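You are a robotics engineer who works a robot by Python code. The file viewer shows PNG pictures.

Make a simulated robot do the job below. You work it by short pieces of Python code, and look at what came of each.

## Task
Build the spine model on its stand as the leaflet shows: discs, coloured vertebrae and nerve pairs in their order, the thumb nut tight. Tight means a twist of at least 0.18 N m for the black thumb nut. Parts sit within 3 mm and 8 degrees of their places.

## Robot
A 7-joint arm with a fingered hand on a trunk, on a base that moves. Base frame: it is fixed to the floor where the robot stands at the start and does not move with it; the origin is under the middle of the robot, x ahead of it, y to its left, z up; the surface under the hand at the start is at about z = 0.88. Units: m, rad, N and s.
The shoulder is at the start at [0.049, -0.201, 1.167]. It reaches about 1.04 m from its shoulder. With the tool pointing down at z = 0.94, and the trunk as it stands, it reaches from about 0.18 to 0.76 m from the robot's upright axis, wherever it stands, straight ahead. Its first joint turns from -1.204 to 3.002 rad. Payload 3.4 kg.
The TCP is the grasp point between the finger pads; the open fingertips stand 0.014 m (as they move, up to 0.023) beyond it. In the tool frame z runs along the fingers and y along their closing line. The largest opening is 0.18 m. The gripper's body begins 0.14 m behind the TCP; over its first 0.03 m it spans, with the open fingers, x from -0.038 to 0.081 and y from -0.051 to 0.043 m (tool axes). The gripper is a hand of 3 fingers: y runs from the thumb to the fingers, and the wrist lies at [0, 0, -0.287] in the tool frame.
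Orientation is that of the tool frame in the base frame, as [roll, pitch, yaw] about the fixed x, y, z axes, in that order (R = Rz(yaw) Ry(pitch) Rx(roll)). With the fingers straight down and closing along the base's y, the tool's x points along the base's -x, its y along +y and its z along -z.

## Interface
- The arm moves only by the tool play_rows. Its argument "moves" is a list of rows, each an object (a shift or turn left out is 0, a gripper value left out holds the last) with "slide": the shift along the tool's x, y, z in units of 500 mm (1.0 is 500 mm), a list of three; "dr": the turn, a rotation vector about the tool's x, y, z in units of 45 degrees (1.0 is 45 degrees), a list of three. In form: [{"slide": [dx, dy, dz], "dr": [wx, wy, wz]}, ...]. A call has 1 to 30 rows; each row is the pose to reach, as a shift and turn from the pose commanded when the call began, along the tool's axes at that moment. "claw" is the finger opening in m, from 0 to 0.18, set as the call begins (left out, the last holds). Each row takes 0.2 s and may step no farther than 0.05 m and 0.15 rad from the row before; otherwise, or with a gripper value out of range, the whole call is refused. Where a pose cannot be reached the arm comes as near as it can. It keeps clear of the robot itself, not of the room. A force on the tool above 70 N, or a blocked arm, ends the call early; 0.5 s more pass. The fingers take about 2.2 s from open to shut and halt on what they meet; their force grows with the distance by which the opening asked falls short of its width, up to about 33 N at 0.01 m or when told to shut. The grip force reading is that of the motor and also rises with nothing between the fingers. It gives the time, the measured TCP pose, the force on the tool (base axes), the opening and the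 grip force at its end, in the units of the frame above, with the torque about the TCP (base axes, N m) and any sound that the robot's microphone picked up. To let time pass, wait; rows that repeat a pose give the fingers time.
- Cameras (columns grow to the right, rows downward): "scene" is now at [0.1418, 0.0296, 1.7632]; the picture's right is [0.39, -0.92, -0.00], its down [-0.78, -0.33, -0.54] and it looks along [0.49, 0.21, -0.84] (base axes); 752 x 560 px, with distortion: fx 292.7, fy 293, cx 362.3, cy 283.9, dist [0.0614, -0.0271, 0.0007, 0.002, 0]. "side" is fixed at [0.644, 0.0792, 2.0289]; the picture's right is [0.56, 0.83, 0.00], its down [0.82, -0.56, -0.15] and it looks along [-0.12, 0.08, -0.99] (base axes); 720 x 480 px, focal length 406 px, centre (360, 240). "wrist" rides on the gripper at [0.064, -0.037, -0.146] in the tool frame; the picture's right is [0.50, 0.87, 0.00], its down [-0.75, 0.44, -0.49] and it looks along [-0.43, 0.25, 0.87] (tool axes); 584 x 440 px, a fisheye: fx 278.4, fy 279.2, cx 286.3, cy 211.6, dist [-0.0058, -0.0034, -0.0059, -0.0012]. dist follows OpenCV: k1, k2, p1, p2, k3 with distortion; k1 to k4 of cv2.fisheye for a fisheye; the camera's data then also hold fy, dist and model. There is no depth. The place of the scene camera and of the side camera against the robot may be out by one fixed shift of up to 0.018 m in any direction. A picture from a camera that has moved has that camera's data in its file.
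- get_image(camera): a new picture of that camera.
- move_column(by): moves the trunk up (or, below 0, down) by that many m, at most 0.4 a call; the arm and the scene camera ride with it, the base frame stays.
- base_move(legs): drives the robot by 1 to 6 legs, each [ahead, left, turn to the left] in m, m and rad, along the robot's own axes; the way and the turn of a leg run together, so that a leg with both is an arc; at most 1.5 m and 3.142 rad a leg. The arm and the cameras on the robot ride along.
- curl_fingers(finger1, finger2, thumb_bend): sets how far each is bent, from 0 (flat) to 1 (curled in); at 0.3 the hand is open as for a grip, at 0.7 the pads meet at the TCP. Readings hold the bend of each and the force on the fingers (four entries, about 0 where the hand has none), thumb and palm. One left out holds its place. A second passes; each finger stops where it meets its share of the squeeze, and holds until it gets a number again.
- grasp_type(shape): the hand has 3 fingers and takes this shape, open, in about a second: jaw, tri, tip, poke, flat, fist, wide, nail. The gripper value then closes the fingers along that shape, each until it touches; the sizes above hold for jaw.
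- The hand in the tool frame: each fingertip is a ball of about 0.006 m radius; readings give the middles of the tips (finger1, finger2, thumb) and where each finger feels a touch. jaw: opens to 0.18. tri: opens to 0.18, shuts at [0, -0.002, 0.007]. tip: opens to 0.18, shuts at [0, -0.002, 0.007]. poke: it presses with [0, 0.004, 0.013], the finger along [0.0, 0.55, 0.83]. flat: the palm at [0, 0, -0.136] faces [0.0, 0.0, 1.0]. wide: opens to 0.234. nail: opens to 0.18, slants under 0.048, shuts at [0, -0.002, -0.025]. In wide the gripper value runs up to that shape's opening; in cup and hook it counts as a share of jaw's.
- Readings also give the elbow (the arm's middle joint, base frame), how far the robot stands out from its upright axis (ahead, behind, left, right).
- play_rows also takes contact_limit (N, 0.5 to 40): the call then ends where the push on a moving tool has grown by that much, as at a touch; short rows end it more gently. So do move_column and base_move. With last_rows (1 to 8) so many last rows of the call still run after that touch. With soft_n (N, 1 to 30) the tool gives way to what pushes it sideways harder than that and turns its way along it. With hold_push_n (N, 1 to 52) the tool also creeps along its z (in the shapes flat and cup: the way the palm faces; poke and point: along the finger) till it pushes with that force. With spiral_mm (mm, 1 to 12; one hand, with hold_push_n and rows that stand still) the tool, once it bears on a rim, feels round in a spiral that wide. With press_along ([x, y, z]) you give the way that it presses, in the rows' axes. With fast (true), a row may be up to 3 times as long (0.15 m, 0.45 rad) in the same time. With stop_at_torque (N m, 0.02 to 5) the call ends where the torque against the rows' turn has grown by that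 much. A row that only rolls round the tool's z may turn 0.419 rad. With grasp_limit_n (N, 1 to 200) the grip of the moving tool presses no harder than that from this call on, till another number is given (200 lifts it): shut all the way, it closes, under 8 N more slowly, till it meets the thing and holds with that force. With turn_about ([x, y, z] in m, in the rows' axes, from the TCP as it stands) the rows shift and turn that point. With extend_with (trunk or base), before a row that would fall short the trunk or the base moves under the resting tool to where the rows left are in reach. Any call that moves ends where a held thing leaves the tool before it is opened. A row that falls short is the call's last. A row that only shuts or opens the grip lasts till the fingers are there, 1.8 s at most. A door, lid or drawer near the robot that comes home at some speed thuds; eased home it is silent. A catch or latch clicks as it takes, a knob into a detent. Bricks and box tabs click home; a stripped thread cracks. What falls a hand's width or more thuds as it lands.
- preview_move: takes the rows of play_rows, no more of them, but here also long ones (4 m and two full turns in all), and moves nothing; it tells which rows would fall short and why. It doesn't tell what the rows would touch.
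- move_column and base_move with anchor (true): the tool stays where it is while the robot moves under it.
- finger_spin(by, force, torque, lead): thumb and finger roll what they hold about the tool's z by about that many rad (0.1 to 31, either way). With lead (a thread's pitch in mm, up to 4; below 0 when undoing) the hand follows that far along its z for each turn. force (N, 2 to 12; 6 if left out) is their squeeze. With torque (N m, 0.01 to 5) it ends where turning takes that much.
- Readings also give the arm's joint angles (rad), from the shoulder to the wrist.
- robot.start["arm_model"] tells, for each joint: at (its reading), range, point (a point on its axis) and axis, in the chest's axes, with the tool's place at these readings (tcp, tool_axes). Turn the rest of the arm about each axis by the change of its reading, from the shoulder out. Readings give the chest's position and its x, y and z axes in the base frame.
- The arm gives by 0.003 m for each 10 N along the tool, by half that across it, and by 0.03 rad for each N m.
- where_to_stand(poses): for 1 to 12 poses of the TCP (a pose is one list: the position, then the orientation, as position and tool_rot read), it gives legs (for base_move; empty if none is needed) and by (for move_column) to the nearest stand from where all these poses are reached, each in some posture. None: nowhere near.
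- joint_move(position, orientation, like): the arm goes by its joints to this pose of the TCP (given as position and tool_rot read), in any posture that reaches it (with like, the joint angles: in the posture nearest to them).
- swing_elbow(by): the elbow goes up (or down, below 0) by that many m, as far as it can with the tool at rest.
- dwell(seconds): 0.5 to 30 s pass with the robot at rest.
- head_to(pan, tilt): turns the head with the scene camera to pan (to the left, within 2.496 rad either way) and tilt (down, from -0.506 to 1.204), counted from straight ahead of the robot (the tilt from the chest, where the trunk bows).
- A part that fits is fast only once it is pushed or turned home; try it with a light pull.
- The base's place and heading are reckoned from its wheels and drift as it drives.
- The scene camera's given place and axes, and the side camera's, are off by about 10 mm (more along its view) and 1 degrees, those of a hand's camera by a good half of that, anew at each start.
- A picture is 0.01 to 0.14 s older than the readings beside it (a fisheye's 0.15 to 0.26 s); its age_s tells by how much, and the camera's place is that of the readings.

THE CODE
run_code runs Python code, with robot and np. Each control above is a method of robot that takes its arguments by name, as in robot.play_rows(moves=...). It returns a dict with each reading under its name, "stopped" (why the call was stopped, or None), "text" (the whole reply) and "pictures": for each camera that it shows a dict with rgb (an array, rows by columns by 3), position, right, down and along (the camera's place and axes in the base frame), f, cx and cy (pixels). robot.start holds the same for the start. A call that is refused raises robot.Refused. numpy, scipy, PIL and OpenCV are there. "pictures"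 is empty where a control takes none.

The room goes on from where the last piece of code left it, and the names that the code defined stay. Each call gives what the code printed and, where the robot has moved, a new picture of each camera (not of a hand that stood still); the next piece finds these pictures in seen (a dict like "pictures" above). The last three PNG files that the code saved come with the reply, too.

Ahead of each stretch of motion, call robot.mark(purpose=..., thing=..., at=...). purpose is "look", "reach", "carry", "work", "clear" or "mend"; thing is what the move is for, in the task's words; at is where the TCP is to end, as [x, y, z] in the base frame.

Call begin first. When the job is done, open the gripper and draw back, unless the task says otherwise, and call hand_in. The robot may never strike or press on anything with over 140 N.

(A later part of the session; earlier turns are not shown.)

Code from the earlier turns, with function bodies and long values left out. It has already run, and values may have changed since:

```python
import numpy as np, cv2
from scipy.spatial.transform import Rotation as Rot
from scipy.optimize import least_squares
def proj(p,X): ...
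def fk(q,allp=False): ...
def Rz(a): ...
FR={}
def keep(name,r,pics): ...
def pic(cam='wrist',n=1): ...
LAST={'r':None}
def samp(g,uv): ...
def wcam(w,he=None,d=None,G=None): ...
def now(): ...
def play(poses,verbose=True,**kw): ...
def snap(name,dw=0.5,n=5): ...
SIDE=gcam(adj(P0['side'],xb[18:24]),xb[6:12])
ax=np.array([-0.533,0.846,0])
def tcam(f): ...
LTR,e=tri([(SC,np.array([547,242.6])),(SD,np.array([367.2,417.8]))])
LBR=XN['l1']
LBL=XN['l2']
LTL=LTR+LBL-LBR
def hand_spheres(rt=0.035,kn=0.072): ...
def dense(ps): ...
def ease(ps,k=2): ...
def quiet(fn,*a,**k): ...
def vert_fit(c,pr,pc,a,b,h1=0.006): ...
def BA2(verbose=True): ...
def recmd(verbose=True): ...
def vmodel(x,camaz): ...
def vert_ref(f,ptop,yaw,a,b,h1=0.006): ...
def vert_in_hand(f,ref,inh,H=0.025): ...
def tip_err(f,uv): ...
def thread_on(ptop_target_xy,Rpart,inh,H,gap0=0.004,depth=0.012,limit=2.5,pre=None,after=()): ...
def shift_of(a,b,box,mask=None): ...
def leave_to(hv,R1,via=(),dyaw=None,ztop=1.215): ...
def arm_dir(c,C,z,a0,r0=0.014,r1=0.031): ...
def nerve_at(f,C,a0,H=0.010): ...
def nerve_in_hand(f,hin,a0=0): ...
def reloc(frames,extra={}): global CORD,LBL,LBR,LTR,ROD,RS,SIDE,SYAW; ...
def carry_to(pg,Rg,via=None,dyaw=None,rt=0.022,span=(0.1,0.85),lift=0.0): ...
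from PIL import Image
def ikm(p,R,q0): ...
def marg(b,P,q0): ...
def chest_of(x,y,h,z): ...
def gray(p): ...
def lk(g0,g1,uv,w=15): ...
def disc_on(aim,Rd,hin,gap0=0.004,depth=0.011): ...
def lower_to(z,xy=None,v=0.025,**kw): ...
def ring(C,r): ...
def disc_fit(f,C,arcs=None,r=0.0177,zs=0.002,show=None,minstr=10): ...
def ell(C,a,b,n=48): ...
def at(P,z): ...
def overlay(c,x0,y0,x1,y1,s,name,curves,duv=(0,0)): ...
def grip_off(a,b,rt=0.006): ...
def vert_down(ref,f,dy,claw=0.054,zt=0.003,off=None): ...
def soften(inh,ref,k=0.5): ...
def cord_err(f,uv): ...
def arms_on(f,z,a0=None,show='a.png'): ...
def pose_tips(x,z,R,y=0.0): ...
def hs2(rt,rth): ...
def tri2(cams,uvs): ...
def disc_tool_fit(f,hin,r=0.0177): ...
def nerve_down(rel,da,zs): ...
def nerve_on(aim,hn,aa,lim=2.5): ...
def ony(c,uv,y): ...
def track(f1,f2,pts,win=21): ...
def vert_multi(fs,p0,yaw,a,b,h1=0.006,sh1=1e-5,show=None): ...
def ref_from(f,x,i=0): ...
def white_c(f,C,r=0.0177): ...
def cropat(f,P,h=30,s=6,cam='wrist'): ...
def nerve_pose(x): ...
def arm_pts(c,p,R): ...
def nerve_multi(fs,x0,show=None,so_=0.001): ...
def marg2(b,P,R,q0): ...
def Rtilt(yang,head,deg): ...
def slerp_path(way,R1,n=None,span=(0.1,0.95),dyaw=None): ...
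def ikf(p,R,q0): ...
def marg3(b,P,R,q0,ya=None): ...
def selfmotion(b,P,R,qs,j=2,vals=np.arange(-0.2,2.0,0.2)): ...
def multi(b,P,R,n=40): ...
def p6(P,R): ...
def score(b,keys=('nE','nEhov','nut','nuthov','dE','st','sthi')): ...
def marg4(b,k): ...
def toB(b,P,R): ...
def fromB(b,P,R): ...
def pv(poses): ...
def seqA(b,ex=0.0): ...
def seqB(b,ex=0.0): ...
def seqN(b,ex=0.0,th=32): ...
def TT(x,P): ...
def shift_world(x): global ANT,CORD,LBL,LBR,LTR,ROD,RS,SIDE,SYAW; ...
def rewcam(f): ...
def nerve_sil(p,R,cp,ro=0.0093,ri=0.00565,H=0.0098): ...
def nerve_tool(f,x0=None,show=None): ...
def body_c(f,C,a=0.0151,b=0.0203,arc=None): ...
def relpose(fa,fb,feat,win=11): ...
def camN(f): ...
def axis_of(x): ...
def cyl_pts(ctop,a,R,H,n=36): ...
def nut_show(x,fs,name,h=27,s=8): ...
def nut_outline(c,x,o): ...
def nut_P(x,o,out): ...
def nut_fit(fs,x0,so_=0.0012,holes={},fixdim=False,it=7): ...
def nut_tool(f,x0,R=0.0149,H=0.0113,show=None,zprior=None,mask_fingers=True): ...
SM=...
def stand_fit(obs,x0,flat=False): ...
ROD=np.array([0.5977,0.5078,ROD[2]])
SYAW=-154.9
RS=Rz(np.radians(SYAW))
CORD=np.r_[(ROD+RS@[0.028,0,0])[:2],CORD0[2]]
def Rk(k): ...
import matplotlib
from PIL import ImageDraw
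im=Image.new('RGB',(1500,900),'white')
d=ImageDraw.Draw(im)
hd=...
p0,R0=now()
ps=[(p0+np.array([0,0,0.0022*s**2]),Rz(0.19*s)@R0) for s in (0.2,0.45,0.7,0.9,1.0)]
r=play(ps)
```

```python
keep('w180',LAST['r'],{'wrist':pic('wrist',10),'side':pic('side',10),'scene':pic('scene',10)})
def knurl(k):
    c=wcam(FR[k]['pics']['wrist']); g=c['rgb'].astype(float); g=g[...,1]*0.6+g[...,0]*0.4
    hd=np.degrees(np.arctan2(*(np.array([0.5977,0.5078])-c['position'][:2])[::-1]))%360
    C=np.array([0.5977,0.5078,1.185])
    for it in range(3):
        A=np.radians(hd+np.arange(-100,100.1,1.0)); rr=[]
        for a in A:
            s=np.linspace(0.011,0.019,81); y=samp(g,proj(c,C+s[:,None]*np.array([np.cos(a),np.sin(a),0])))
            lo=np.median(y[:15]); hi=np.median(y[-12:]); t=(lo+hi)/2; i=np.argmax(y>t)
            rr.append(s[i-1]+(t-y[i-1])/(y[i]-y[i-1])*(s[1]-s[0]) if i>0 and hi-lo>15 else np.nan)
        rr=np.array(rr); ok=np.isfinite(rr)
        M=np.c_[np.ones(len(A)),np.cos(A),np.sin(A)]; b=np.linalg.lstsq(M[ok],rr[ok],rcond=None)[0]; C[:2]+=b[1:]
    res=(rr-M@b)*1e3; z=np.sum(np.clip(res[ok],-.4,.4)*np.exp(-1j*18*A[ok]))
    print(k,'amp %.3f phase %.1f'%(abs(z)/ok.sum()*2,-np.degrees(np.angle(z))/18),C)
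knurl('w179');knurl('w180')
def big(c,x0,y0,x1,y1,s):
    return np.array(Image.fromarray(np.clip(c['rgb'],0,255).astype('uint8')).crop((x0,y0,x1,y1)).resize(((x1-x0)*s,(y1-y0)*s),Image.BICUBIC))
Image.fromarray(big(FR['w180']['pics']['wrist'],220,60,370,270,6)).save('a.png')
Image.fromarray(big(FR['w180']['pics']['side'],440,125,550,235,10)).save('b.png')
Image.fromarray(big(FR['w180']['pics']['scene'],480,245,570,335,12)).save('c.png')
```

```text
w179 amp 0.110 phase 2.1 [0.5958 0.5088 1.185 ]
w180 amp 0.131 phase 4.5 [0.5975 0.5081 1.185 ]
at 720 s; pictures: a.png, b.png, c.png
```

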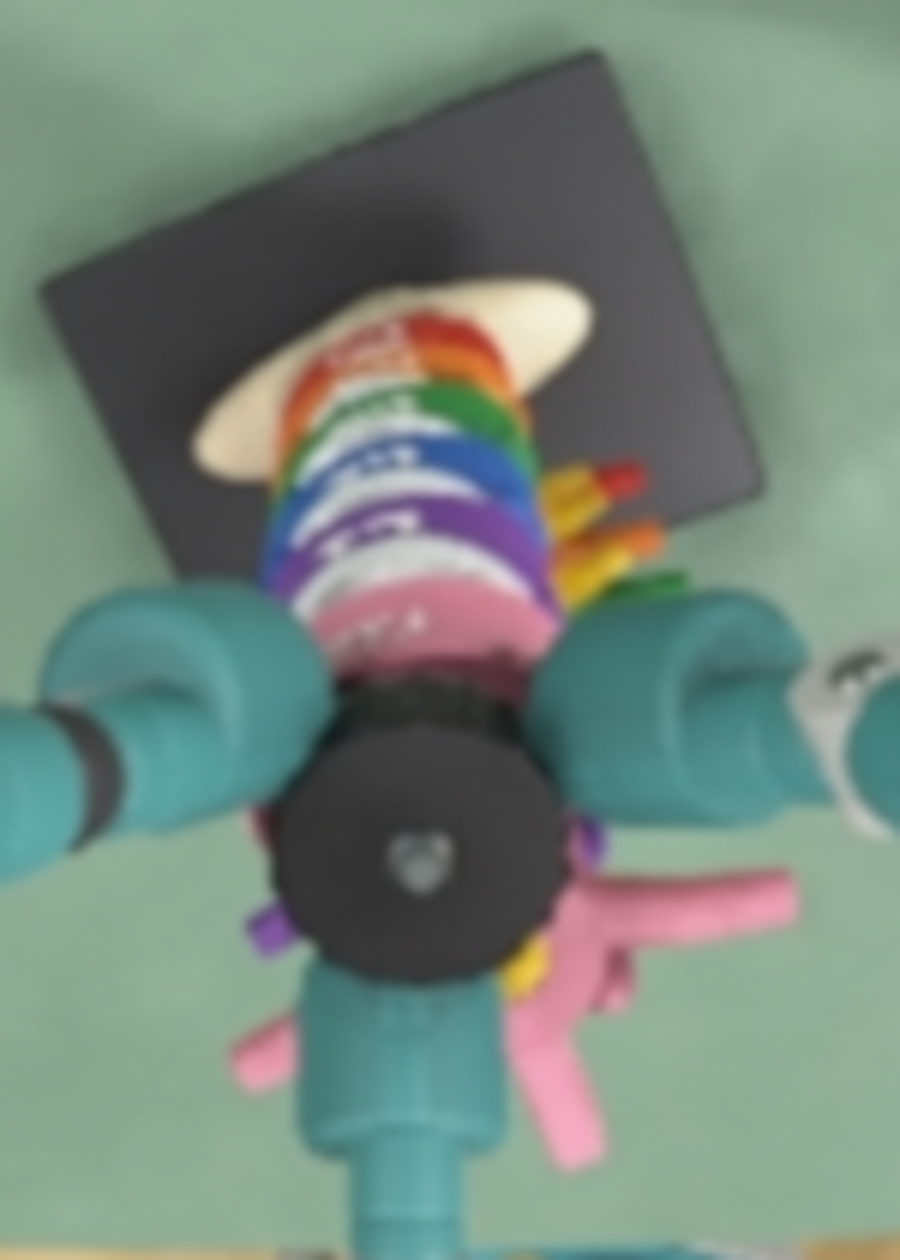

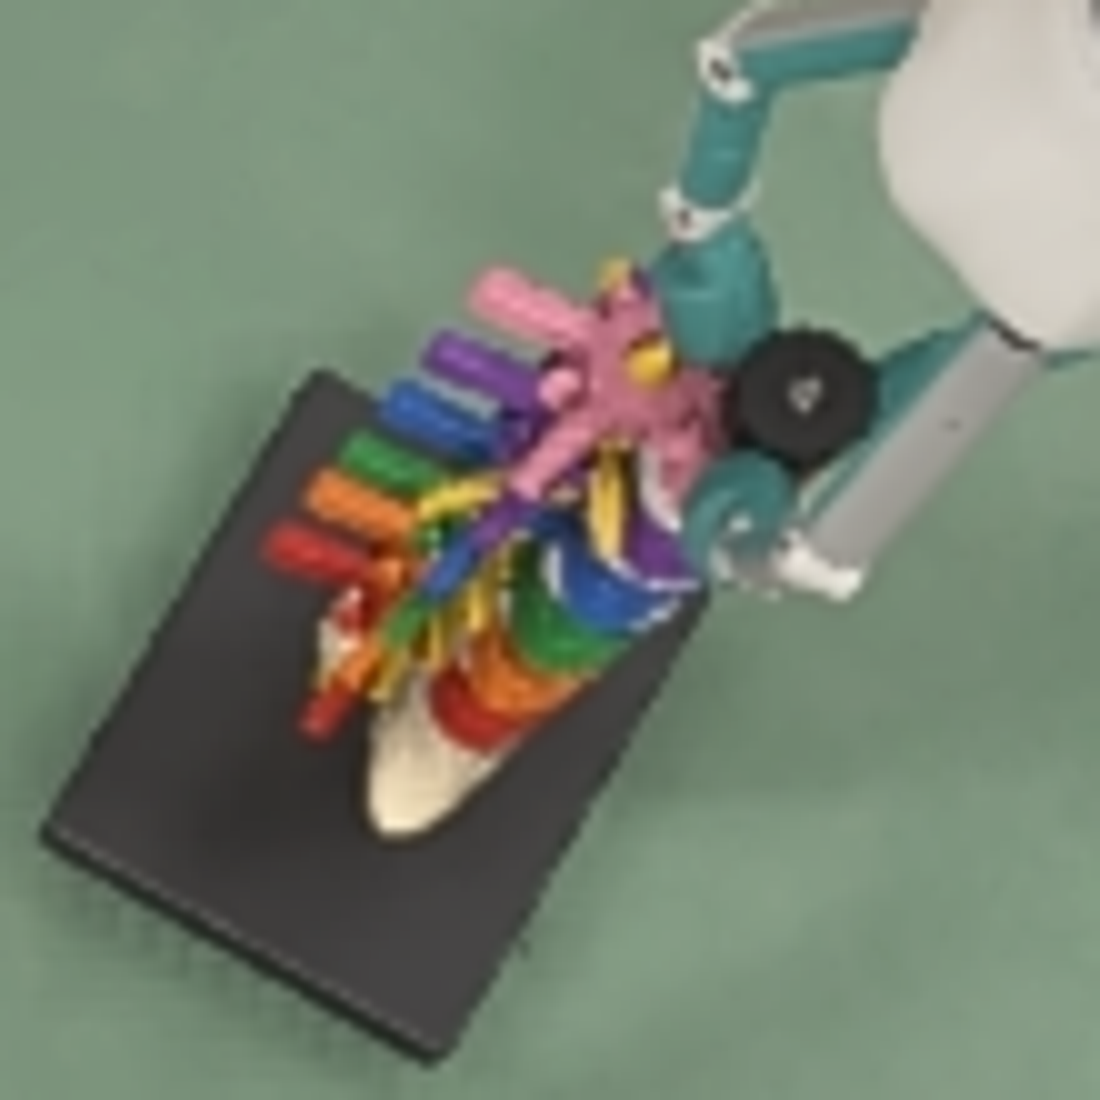

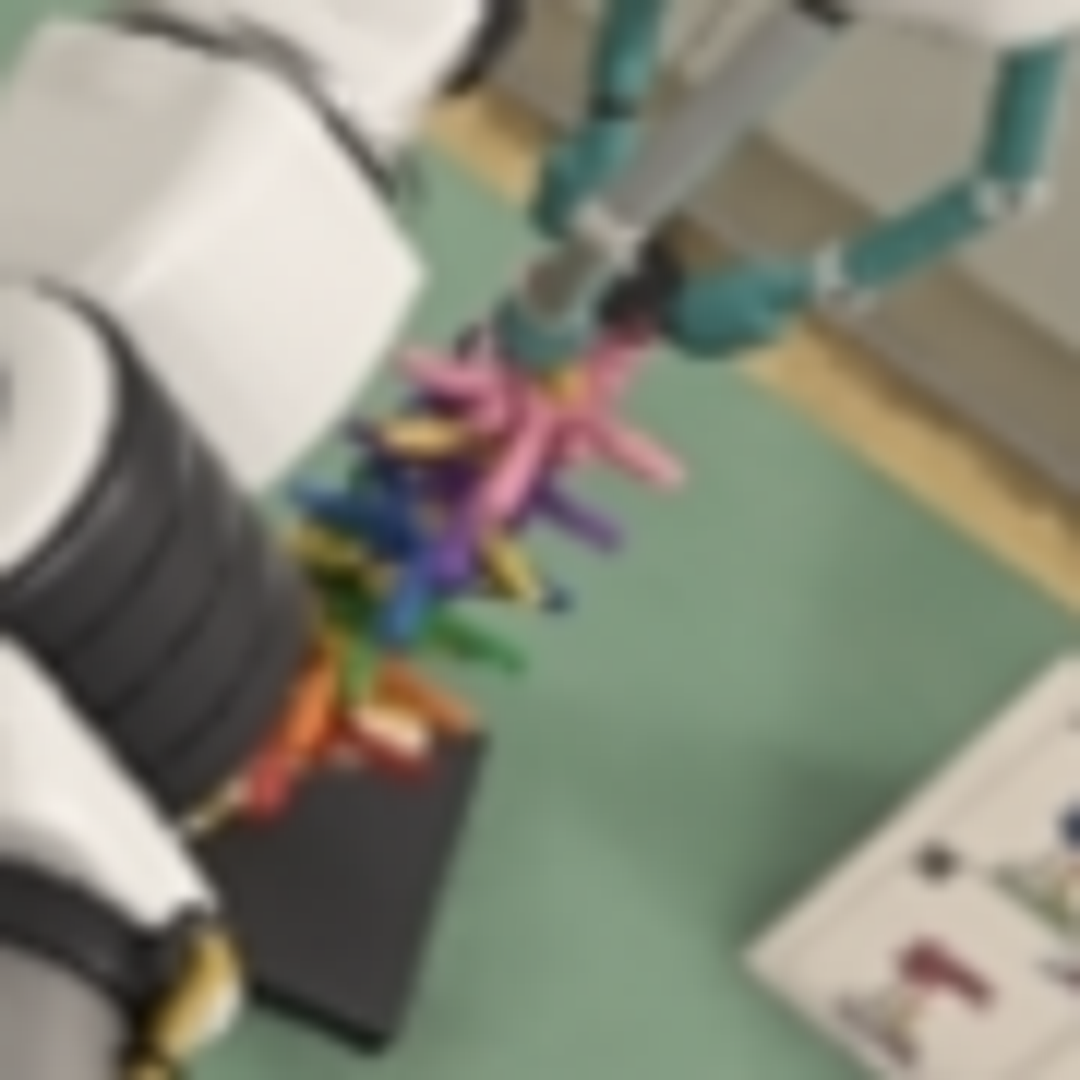

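```python
print({k:(v if k!='rgb' else None) for k,v in SIDE.items()})
print(ROD,CORD,SYAW)
NZ=[0.993,1.028,1.0635,1.0975,1.1316]
def u_(a): return np.array([np.cos(np.radians(a)),np.sin(np.radians(a)),0.])
cs=dict(SIDE); cs['rgb']=FR['w180']['pics']['side']['rgb']
cur=[]
cols=['red','orange','lime','blue','magenta']
for z,col in zip(NZ,cols):
    cur.append(([np.array([CORD[0],CORD[1],z])+t*u_(SYAW+90) for t in np.linspace(0,0.035,8)],col))
    cur.append(([np.array([CORD[0],CORD[1],z])+0.035*u_(SYAW+90+a) for a in np.arange(-50,51,10)],col))
cur.append(([ROD,CORD],'cyan'))
overlay(cs,465,145,530,210,18,'a.png',cur)
print(proj(cs,ROD),proj(cs,CORD))
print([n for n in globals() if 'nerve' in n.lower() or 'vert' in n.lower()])
```

```text
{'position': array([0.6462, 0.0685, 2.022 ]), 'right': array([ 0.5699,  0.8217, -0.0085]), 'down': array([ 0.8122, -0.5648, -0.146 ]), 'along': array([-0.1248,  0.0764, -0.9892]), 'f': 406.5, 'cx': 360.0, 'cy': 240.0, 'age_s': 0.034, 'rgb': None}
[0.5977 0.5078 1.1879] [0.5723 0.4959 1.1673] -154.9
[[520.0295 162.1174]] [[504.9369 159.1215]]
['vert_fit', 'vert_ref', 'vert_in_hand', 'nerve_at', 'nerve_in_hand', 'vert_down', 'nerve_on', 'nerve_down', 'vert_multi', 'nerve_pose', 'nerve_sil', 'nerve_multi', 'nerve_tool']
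at 720 s; pictures: a.png
```

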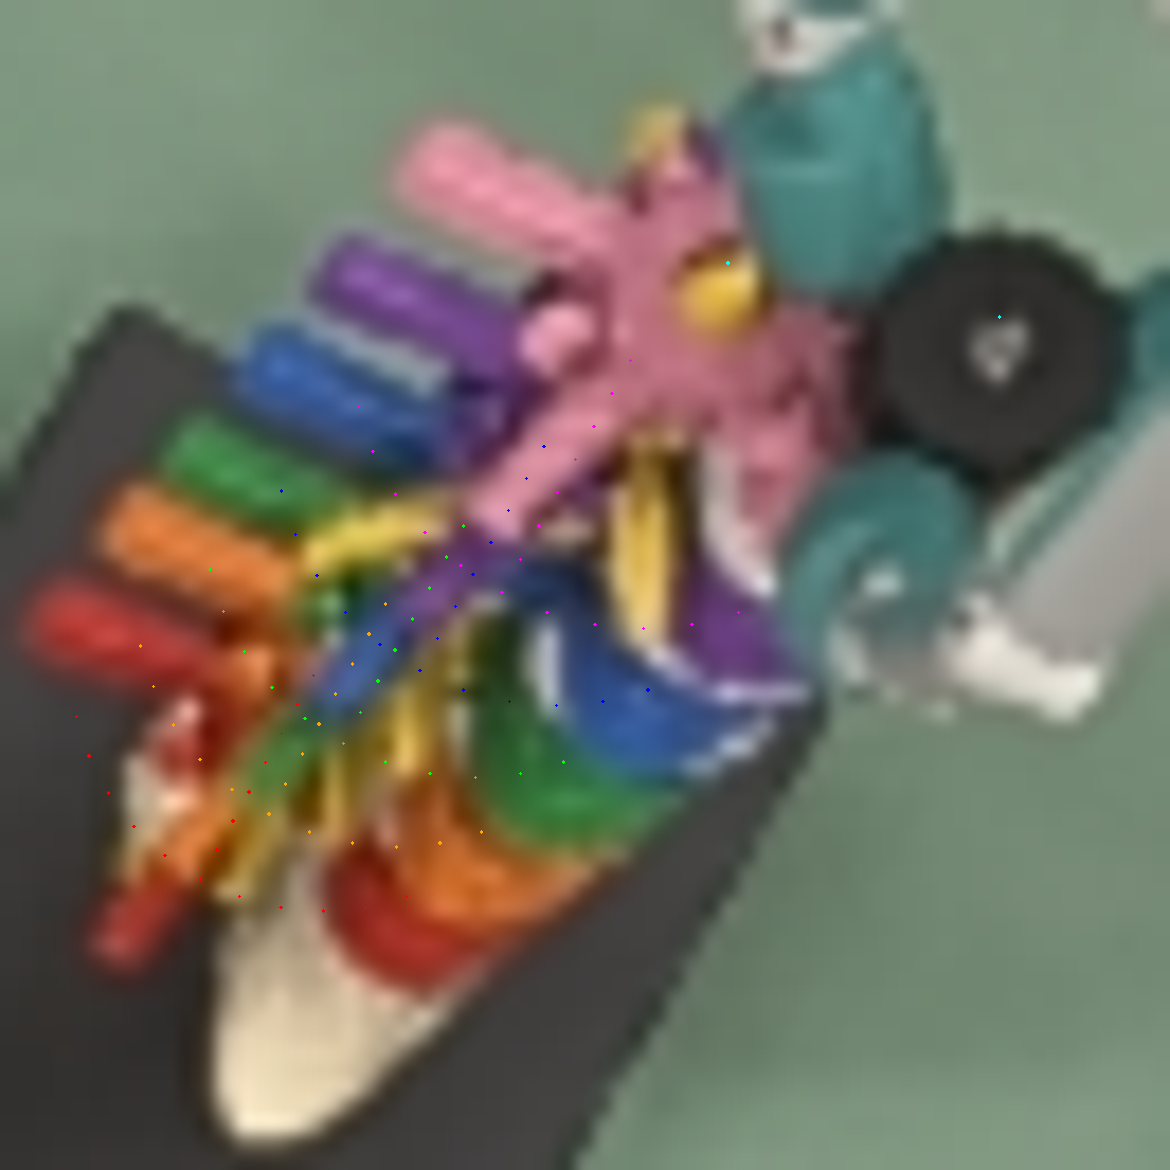

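```python
def SP(post,lat,z): return np.array([CORD[0],CORD[1],z])+post*u_(SYAW)+lat*u_(SYAW+90)
def toS(P):
    P=np.array(P,float); d=P-np.array([CORD[0],CORD[1],0]); return np.stack([d@u_(SYAW),d@u_(SYAW+90),P[...,2]],-1)
def tri(obs,x0=None):
    x0=SP(0,0,1.1) if x0 is None else x0
    so=least_squares(lambda P:np.concatenate([proj(c,P)[0]-np.array(uv) for c,uv in obs]),x0,x_scale=1e-3); return so.x,so.fun
# side camera: refit a small shift on the plate corners, rod tip and cord tip
cs=dict(SIDE); cs['rgb']=FR['w180']['pics']['side']['rgb']
base=np.array([ROD[0],ROD[1],0.880])
for k,uv in (('c2',(440+4.0-.5,125+83.0-.5)),('c1',(440+43.8-.5,125+105.5-.5)),('c3',(440+32.0-.5,125+36.8-.5)),('tip',(465+998/18-.5,145+347/18-.5)),('cord',(465+720/18-.5,145+290/18-.5))):
    print(k,np.array(uv)-proj(cs,base+RS@SM[k])[0])
cw=wcam(FR['w180']['pics']['wrist'])
for k,uv in (('c4',(220+38/6-.5,60+288/6-.5)),('c1',(220+600/6-.5,60+48/6-.5)),('c2',(220+768/6-.5,60+490/6-.5)),('tip',(220+420/6-.5,60+868/6-.5))):
    print('wrist',k,np.array(uv)-proj(cw,base+RS@SM[k])[0])
print(LTL,LBL,LTR,LBR)
print(sorted({(tuple(f['r']['bend']),tuple(np.round(f['r']['fingertips'][2],3))) for f in FR.values() if 'bend' in f['r']})[::6])
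```

```text
c2 [-0.2563  0.4902]
c1 [-1.0019  0.4749]
c3 [1.6273 0.5976]
tip [-0.0851  1.6604]
cord [-0.0762  1.1304]
wrist c4 [-0.1581 -0.0026]
wrist c1 [-0.051  -0.0699]
wrist c2 [-0.1853 -0.5607]
wrist tip [-0.4306 -0.8998]
[0.8368 0.3649 1.1442] [0.6854 0.3558 0.8833] [ 0.8465 -0.062   1.1443] [ 0.6955 -0.0649  0.8838]
[((0.3, 0.3, 0.3), (np.float64(-0.0), np.float64(-0.096), np.float64(0.007))), ((0.56, 0.56, 0.37), (np.float64(-0.0), np.float64(-0.08), np.float64(0.007))), ((0.58, 0.58, 0.58), (np.float64(0.0), np.float64(-0.032), np.float64(0.006))), ((0.59, 0.59, 0.59), (np.float64(-0.0), np.float64(-0.031), np.float64(0.007))), ((0.6, 0.6, 0.59), (np.float64(0.0), np.float64(-0.029), np.float64(0.007))), ((0.6, 0.6, 0.6), (np.float64(0.0), np.float64(-0.028), np.float64(0.008))), ((0.61, 0.61, 0.61), (np.float64(-0.0), np.float64(-0.028), np.float64(0.007))), ((0.62, 0.62, 0.62), (np.float64(-0.0), np.float64(-0.025), np.float64(0.008))), ((0.62, 0.63, 0.63), (np.float64(-0.001), np.float64(-0.022), np.float64(0.007))), ((0.63, 0.61, 0.62), (np.float64(0.0), np.float64(-0.024), np.float64(0.006))), ((0.63, 0.63, 0.63), (np.float64(-0.001), np.float64(-0.023), np.float64(0.007))), ((0.63, 0.63, 0.64), (np.float64(-0.0), np.float64(-0.021), np.float64(0.007))), ((0.64, 0.63, 0.48), (np.float64(0.0), np.float64(-0.03), np.float64(-0.025))), ((0.65, 0.66, 0.67), (np.float64(0.001), np.float64(-0.014), np.float64(0.008))), ((0.67, 0.67, 0.66), (np.float64(-0.0), np.float64(-0.013), np.float64(0.005))), ((0.68, 0.63, 0.61), (np.float64(-0.001), np.float64(-0.027), np.float64(0.007)))]
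at 720 s; pictures: none, as the robot has not moved
```

```python
def stack_pts():
    S=[]
    for i,z in enumerate(NZ+[1.1664]):
        for s in (-1,1):
            for t in np.linspace(0,1,8): S.append([*SP(0.002+0.009*t,s*(0.012+0.024*t),z-0.009),0.0035])
            S.append([*SP(0.012,s*0.010,z-0.004),0.005])
        for t in np.linspace(0,1,8): S.append([*SP(0.012+0.030*t,0,z-0.009-0.008*t),0.005])
        S.append([*SP(0,0,z-0.009),0.0135])
    for z in np.arange(0.96,1.152,0.008):
        for l in (-0.006,0.006): S.append([*SP(-0.028,l,z),0.018])
    for a in range(0,360,30):
        S.append([*(SP(-0.028,0,1.1635)+0.016*u_(a)),0.004]); S.append([*(SP(-0.028,0,1.181)+0.0115*u_(a)),0.004])
    S.append([*SP(-0.028,0,1.185),0.003]); S.append([*SP(0,0,1.162),0.005])
    for l in np.linspace(-0.045,0.045,10): S.append([*SP(-0.028,l,0.94),0.014])
    return np.array(S)
STK=stack_pts()
def clr(p,R,S,extra=None):
    W=p+S[:,:3]@R.T; K=STK if extra is None else np.r_[STK,extra]
    D=np.linalg.norm(W[:,None]-K[None,:,:3],axis=2)-S[:,3:4]-K[None,:,3]; i,j=np.unravel_index(D.argmin(),D.shape)
    return round(float(D[i,j]),4),np.round(S[i,:3],3),np.round(toS(K[j,:3]),3)
p0,R0=now()
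Rf=Rtilt(-45,135,30); Pf=SP(0.03,-0.085,1.19)
up=[(p0+[0,0,dz],R0) for dz in (0.002,0.002,0.003,0.010,0.025)]
sl=Rot.from_matrix(Rf@R0.T).as_rotvec(); N=13; sw=[]
for s in np.linspace(0,1,N+1)[1:]:
    e=s*s*(3-2*s)*0.35+s*0.65
    P=(1-e)**2*(p0+[0,0,0.025])+2*e*(1-e)*(p0+[-0.02,0.03,0.075])+e*e*Pf
    sw.append((P,Rot.from_rotvec(sl*e).as_matrix()@R0))
ps=up+sw
print(np.linalg.norm(sl)/N,pv(ps))
S=hand_spheres(0.028,0.066)
print([clr(p,R,S)[0] for p,R in ps])
print('open there',clr(Pf,Rf,hand_spheres(0.096,0.088)))
q=np.array(LAST['r']['joint angles']); b=LAST['r']['robot x, y, heading']; 
cp=np.array(LAST['r']['chest position']); A=np.array(LAST['r']['chest axes']).T
def ikw(P,R,q): return ikf(A.T@(np.array(P)-cp),A.T@R,q)
print('fk check',cp+A@fk(q)[0])
for nm,P,R in [('mid',*sw[6]),('far',Pf,Rf),('n5',SP(0.02,-0.03,1.136),Rf),('back',SP(0.1,0,1.15),Rtilt(25,205,30)),('n4',SP(0.02,0.03,1.10),Rtilt(95,275,30)),('n1',SP(-0.01,0.034,0.995),Rtilt(115,295,30))]:
    q,e,m=ikw(P,R,q); print(nm,q.round(2),round(e,4),m.min().round(2))
```

```text
0.10450070679010716 every row is in reach
[0.0014, 0.0014, 0.0023, 0.0052, 0.013, 0.0159, 0.0202, 0.0244, 0.0273, 0.0302, 0.0332, 0.0348, 0.0359, 0.0384, 0.0425, 0.0459, 0.0451, 0.0444]
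open there (0.062, array([0.083, 0.048, 0.007]), array([-0.033, -0.01 ,  1.181]))
fk check [0.5936 0.5046 1.1867]
mid [ 1.63  0.22  1.42  0.85 -1.82 -1.62  1.54] 0.0 0.39
far [ 1.31 -0.05  1.13  1.22 -1.6  -1.56  0.94] 0.0 0.35
n5 [ 1.22  0.02  1.16  1.24 -1.5  -1.49  0.89] 0.0 0.42
back [ 1.37 -0.04  1.35  1.96 -1.01 -1.56 -1.  ] 0.0 0.37
n4 [ 1.77  0.61  1.83  1.09 -1.43 -1.57 -2.09] 0.0 0.44
n1 [ 1.37  0.88  2.01  0.4  -1.31 -1.59 -2.08] 0.0 0.36
at 720 s; pictures: scene, wrist, side
```

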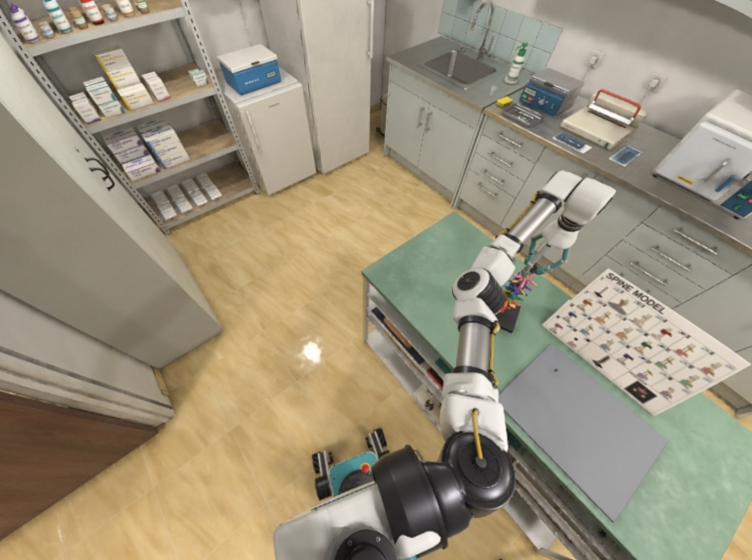

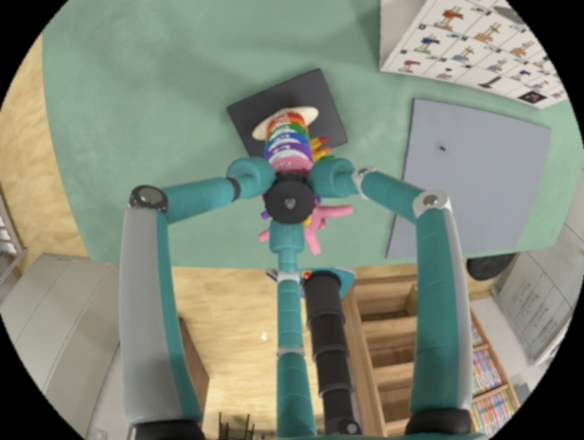

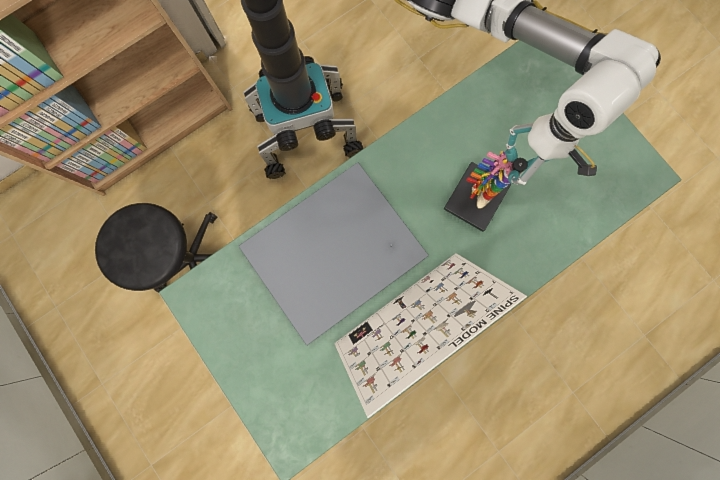

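```python
robot.mark(purpose='clear',thing='thumb nut',at=list(np.round(Pf,4)))
r=play(ps,claw=0.046)
print(r['text'])
```

```text
t 724.6 stop: None | p [0.5095 0.5595 1.1892] yang -45.2 z [ 0.3515 -0.3519 -0.8675] F [1.2, 0.0, 0.2] M [0.01, 0.0, 0.01] gap 0.047 ff 0.1 [0.0, 0.0, 0.1, 0.1, 0.1, 0.1] q [1.155, 0.044, 0.846, 1.251, -1.33, -1.763, 0.941]
time_s: 724.6
position: [0.5095, 0.5595, 1.1892]
tool_rot: [2.621, -0.001, 0.783]
ft_force: [1.2, 0.0, 0.2]
wrist_torque: [0.01, 0.0, 0.01]
finger_gap: 0.047
finger_force: 0.1
shape: tip
bend: [0.6, 0.6, 0.59]
finger forces: [0.0, 0.0, 0.1, 0.1, 0.1, 0.1]
fingertips: [[0.0249, 0.0152, 0.0072], [-0.0259, 0.0132, 0.0066], [0.0003, -0.028, 0.0071]]
joint angles: [1.155, 0.044, 0.846, 1.251, -1.33, -1.763, 0.941]
elbow: [0.0942, 0.5957, 1.272]
joints allow a turn about the tool's z of: [1.92, -4.014]
trunk travel left (down, up): [-0.511, 0.031]
robot x, y, heading: [-0.2505, 0.309, 1.266]
stands out: [0.644, 0.287, 0.266, 0.693]
chest position: [-0.2427, 0.3122, 1.4073]
chest axes: [[0.3015, 0.9534, -0.004], [-0.9534, 0.3016, 0.0044], [0.0054, 0.0025, 1.0]]
head pan, tilt: [-0.3, 1.0]
at 725 s; pictures: scene, wrist, side
```

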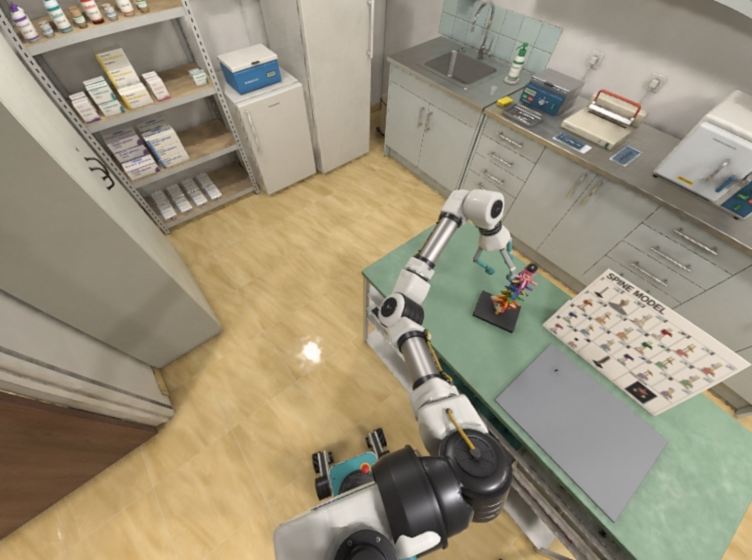

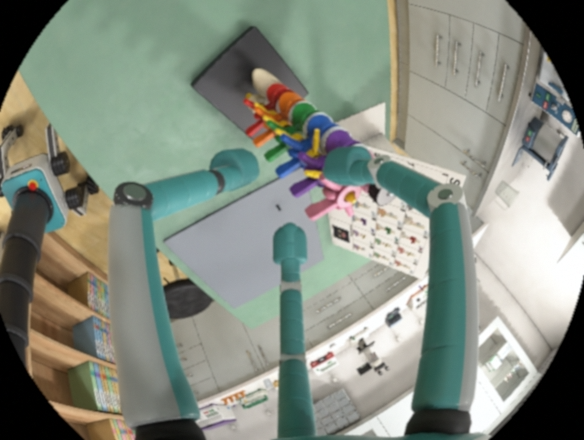

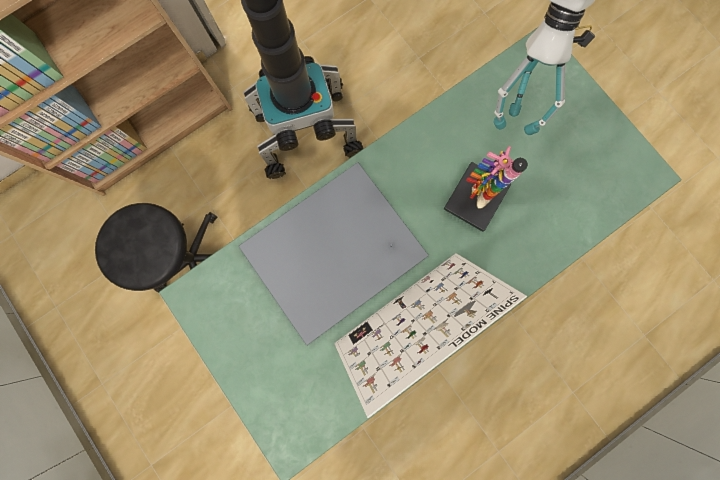

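```python
snap('w181',0,8); FR['w181']['pics']['side']=pic('side',10); FR['w181']['pics']['scene']=pic('scene',10)
robot.mark(purpose='mend',thing='top nerve pair, turned while the nut was spun',at=list(np.round(SP(0.0095,-0.031,1.136),4)))
r=robot.grasp_type(shape='poke'); LAST['r']=r; print(r['text'])
c=snap('w182',0,8); FR['w182']['pics']['side']=pic('side',6); FR['w182']['pics']['scene']=pic('scene',6)
Image.fromarray(big(c,220,50,400,240,7)).save('a.png')
Image.fromarray(np.hstack([big(FR['w182']['pics']['side'],470,0,610,150,6),big(FR['w182']['pics']['scene'],430,180,570,330,6)])).save('b.png')
```

```text
w181 cam-cmd [ 1.1343 -1.4839  0.2702] [ 1.8373 -2.1788 -2.4223] read-cmd [ 0.3799 -0.6698 -0.8   ] []
time_s: 726.2
position: [0.5094, 0.5596, 1.1893]
tool_rot: [2.621, -0.003, 0.783]
ft_force: [0.3, -0.1, -0.3]
wrist_torque: [-0.02, -0.04, -0.01]
finger_gap: 0.0
finger_force: 0.0
shape: poke
bend: [0.74, 0.74, 0.7]
finger forces: [0.0, 0.1, 0.1, 0.0, 0.0, 0.0]
fingertips: [[0.0124, 0.0068, -0.04], [-0.0133, 0.0072, -0.0448], [-0.0003, 0.0022, 0.008]]
joint angles: [1.155, 0.044, 0.846, 1.251, -1.33, -1.763, 0.941]
elbow: [0.0942, 0.5957, 1.272]
trunk travel left (down, up): [-0.511, 0.031]
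robot x, y, heading: [-0.2506, 0.309, 1.266]
stands out: [0.644, 0.287, 0.266, 0.689]
chest position: [-0.2428, 0.3121, 1.4073]
chest axes: [[0.3016, 0.9534, -0.004], [-0.9534, 0.3016, 0.0044], [0.0054, 0.0025, 1.0]]
head pan, tilt: [-0.3, 1.0]
w182 cam-cmd [ 1.081  -1.4806  0.2791] [ 1.8083 -2.3618 -2.198 ] read-cmd [ 0.2799 -0.5698 -0.7   ] []
at 726 s; pictures: scene, wrist, side, a.png, b.png
```

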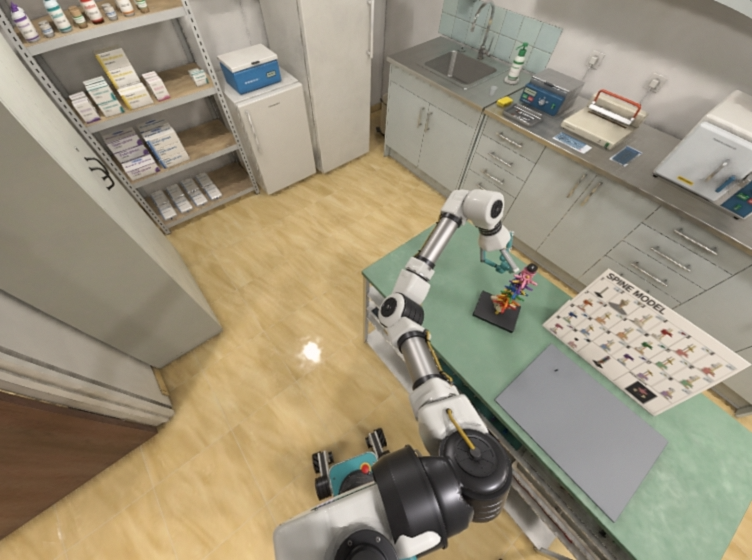

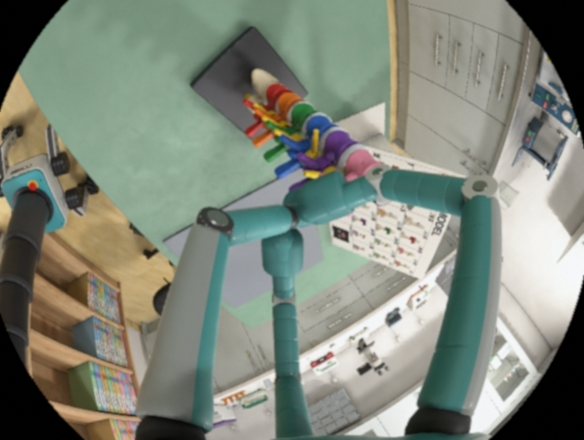

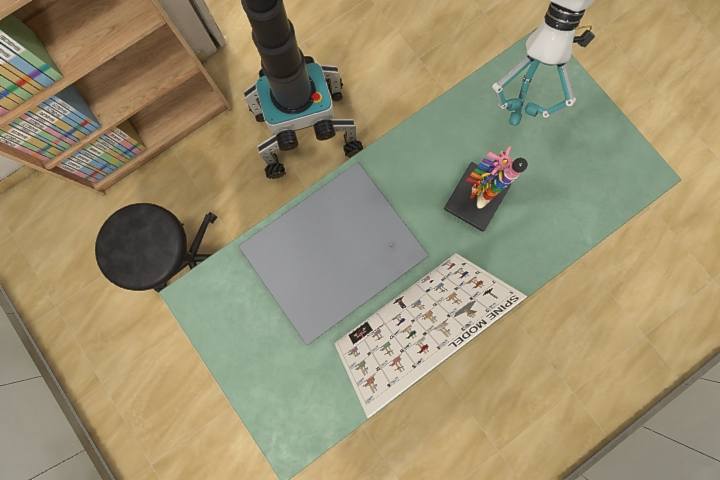

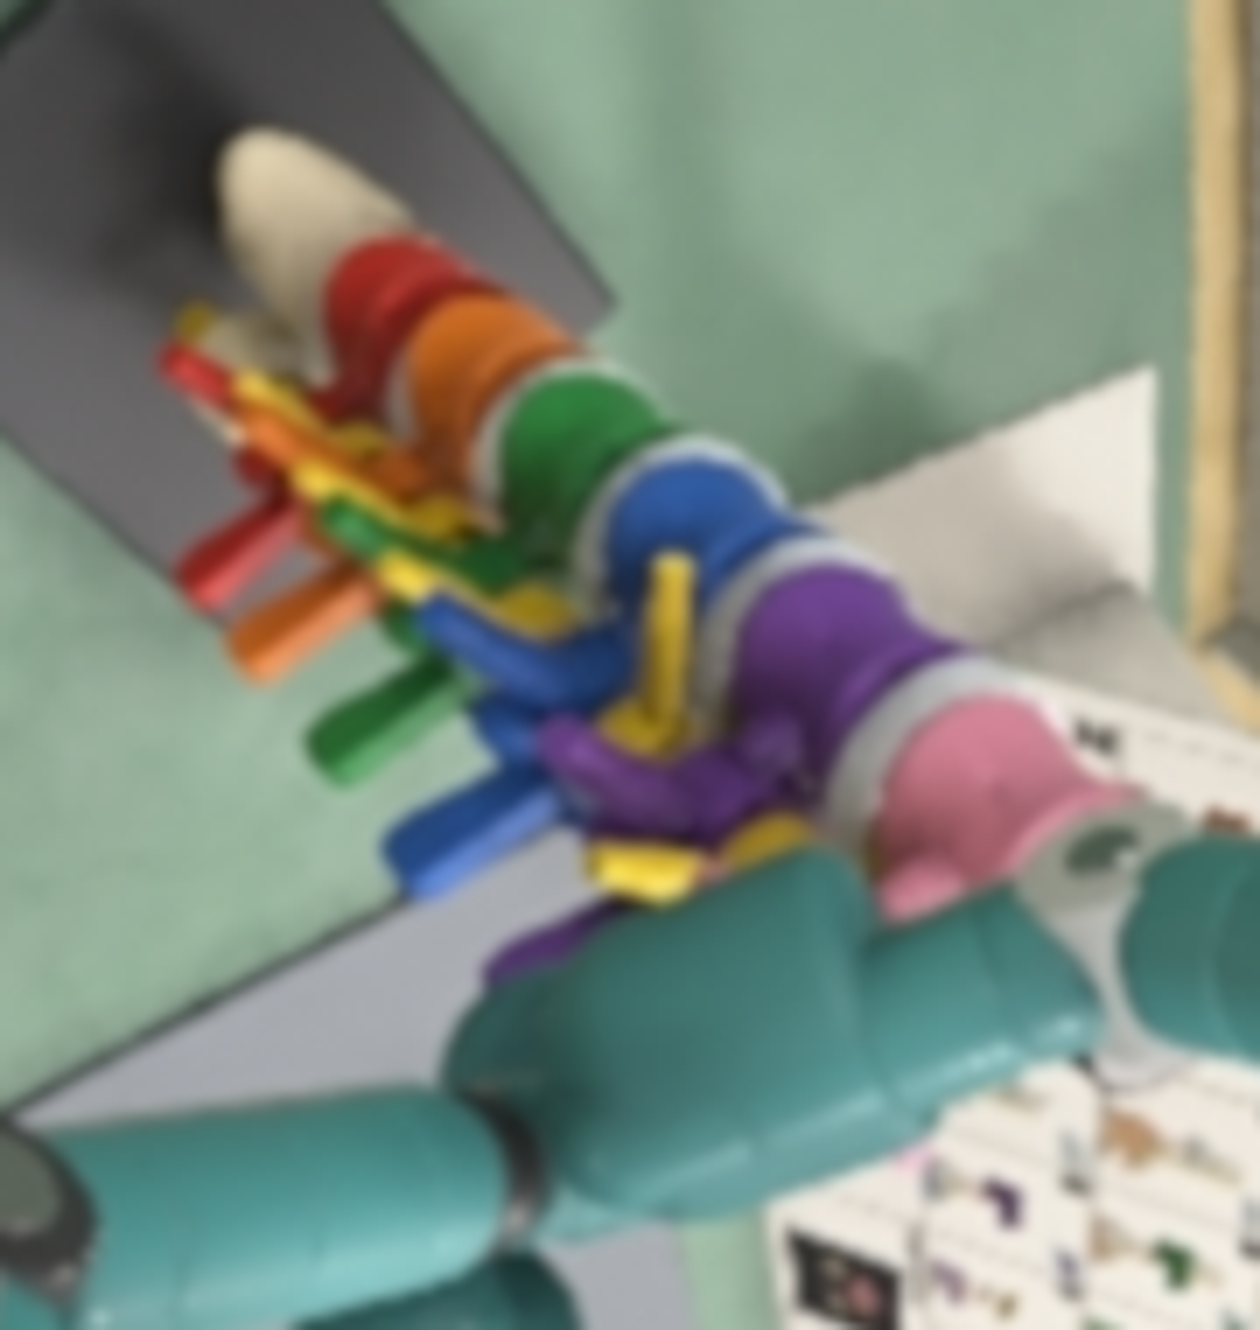

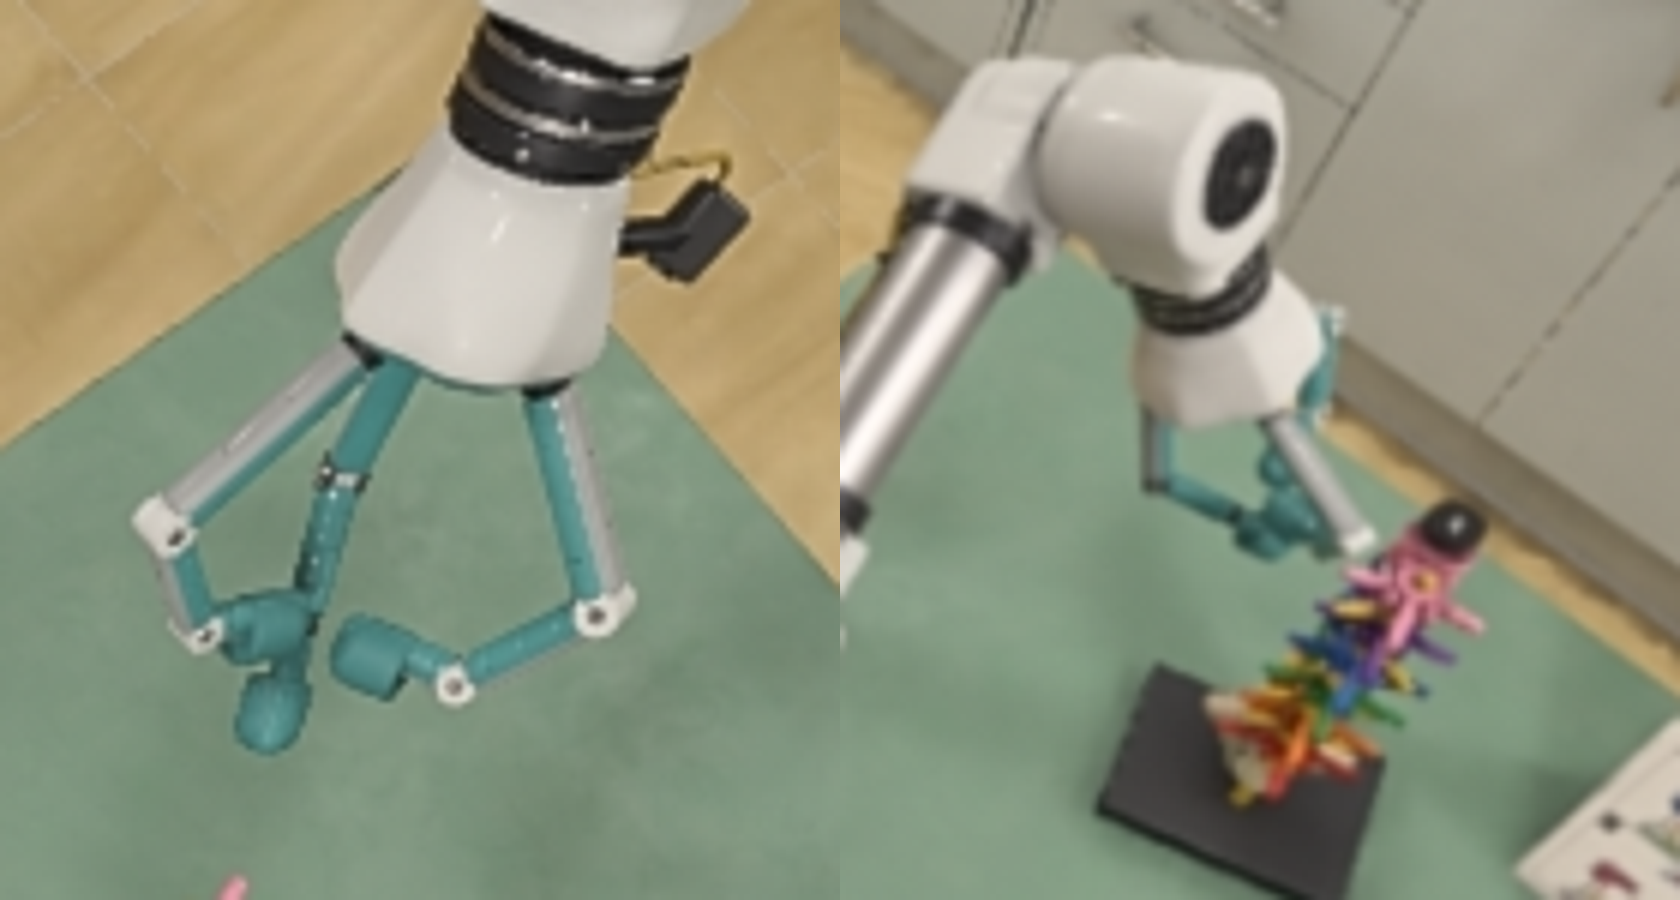

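```python
def ballsil(c,P,r,n=40):
    v=P-c['position']; v/=np.linalg.norm(v); a=np.cross(v,[0.3,0.2,1]); a/=np.linalg.norm(a); b=np.cross(v,a)
    return [P+r*(np.cos(t)*a+np.sin(t)*b) for t in np.linspace(0,2*np.pi,n)]
for f,nm in (('w181','a.png'),('w182','b.png')):
    c=tcam(f); T=np.array(FR[f]['r']['fingertips'])
    overlay(c,195,135,405,285,7,nm,[(ballsil(c,t,0.006),'red') for t in T]+[(ballsil(c,t,0.010),'yellow') for t in T])
print([k for k,f in FR.items() if f['r'].get('bend',[1])[0]<0.35 and 'wrist' in f['pics']][-8:])
```

```text
['w0', 'w1', 'w2', 'w3', 'w16', 'w25', 'w164']
at 726 s; pictures: a.png, b.png
```

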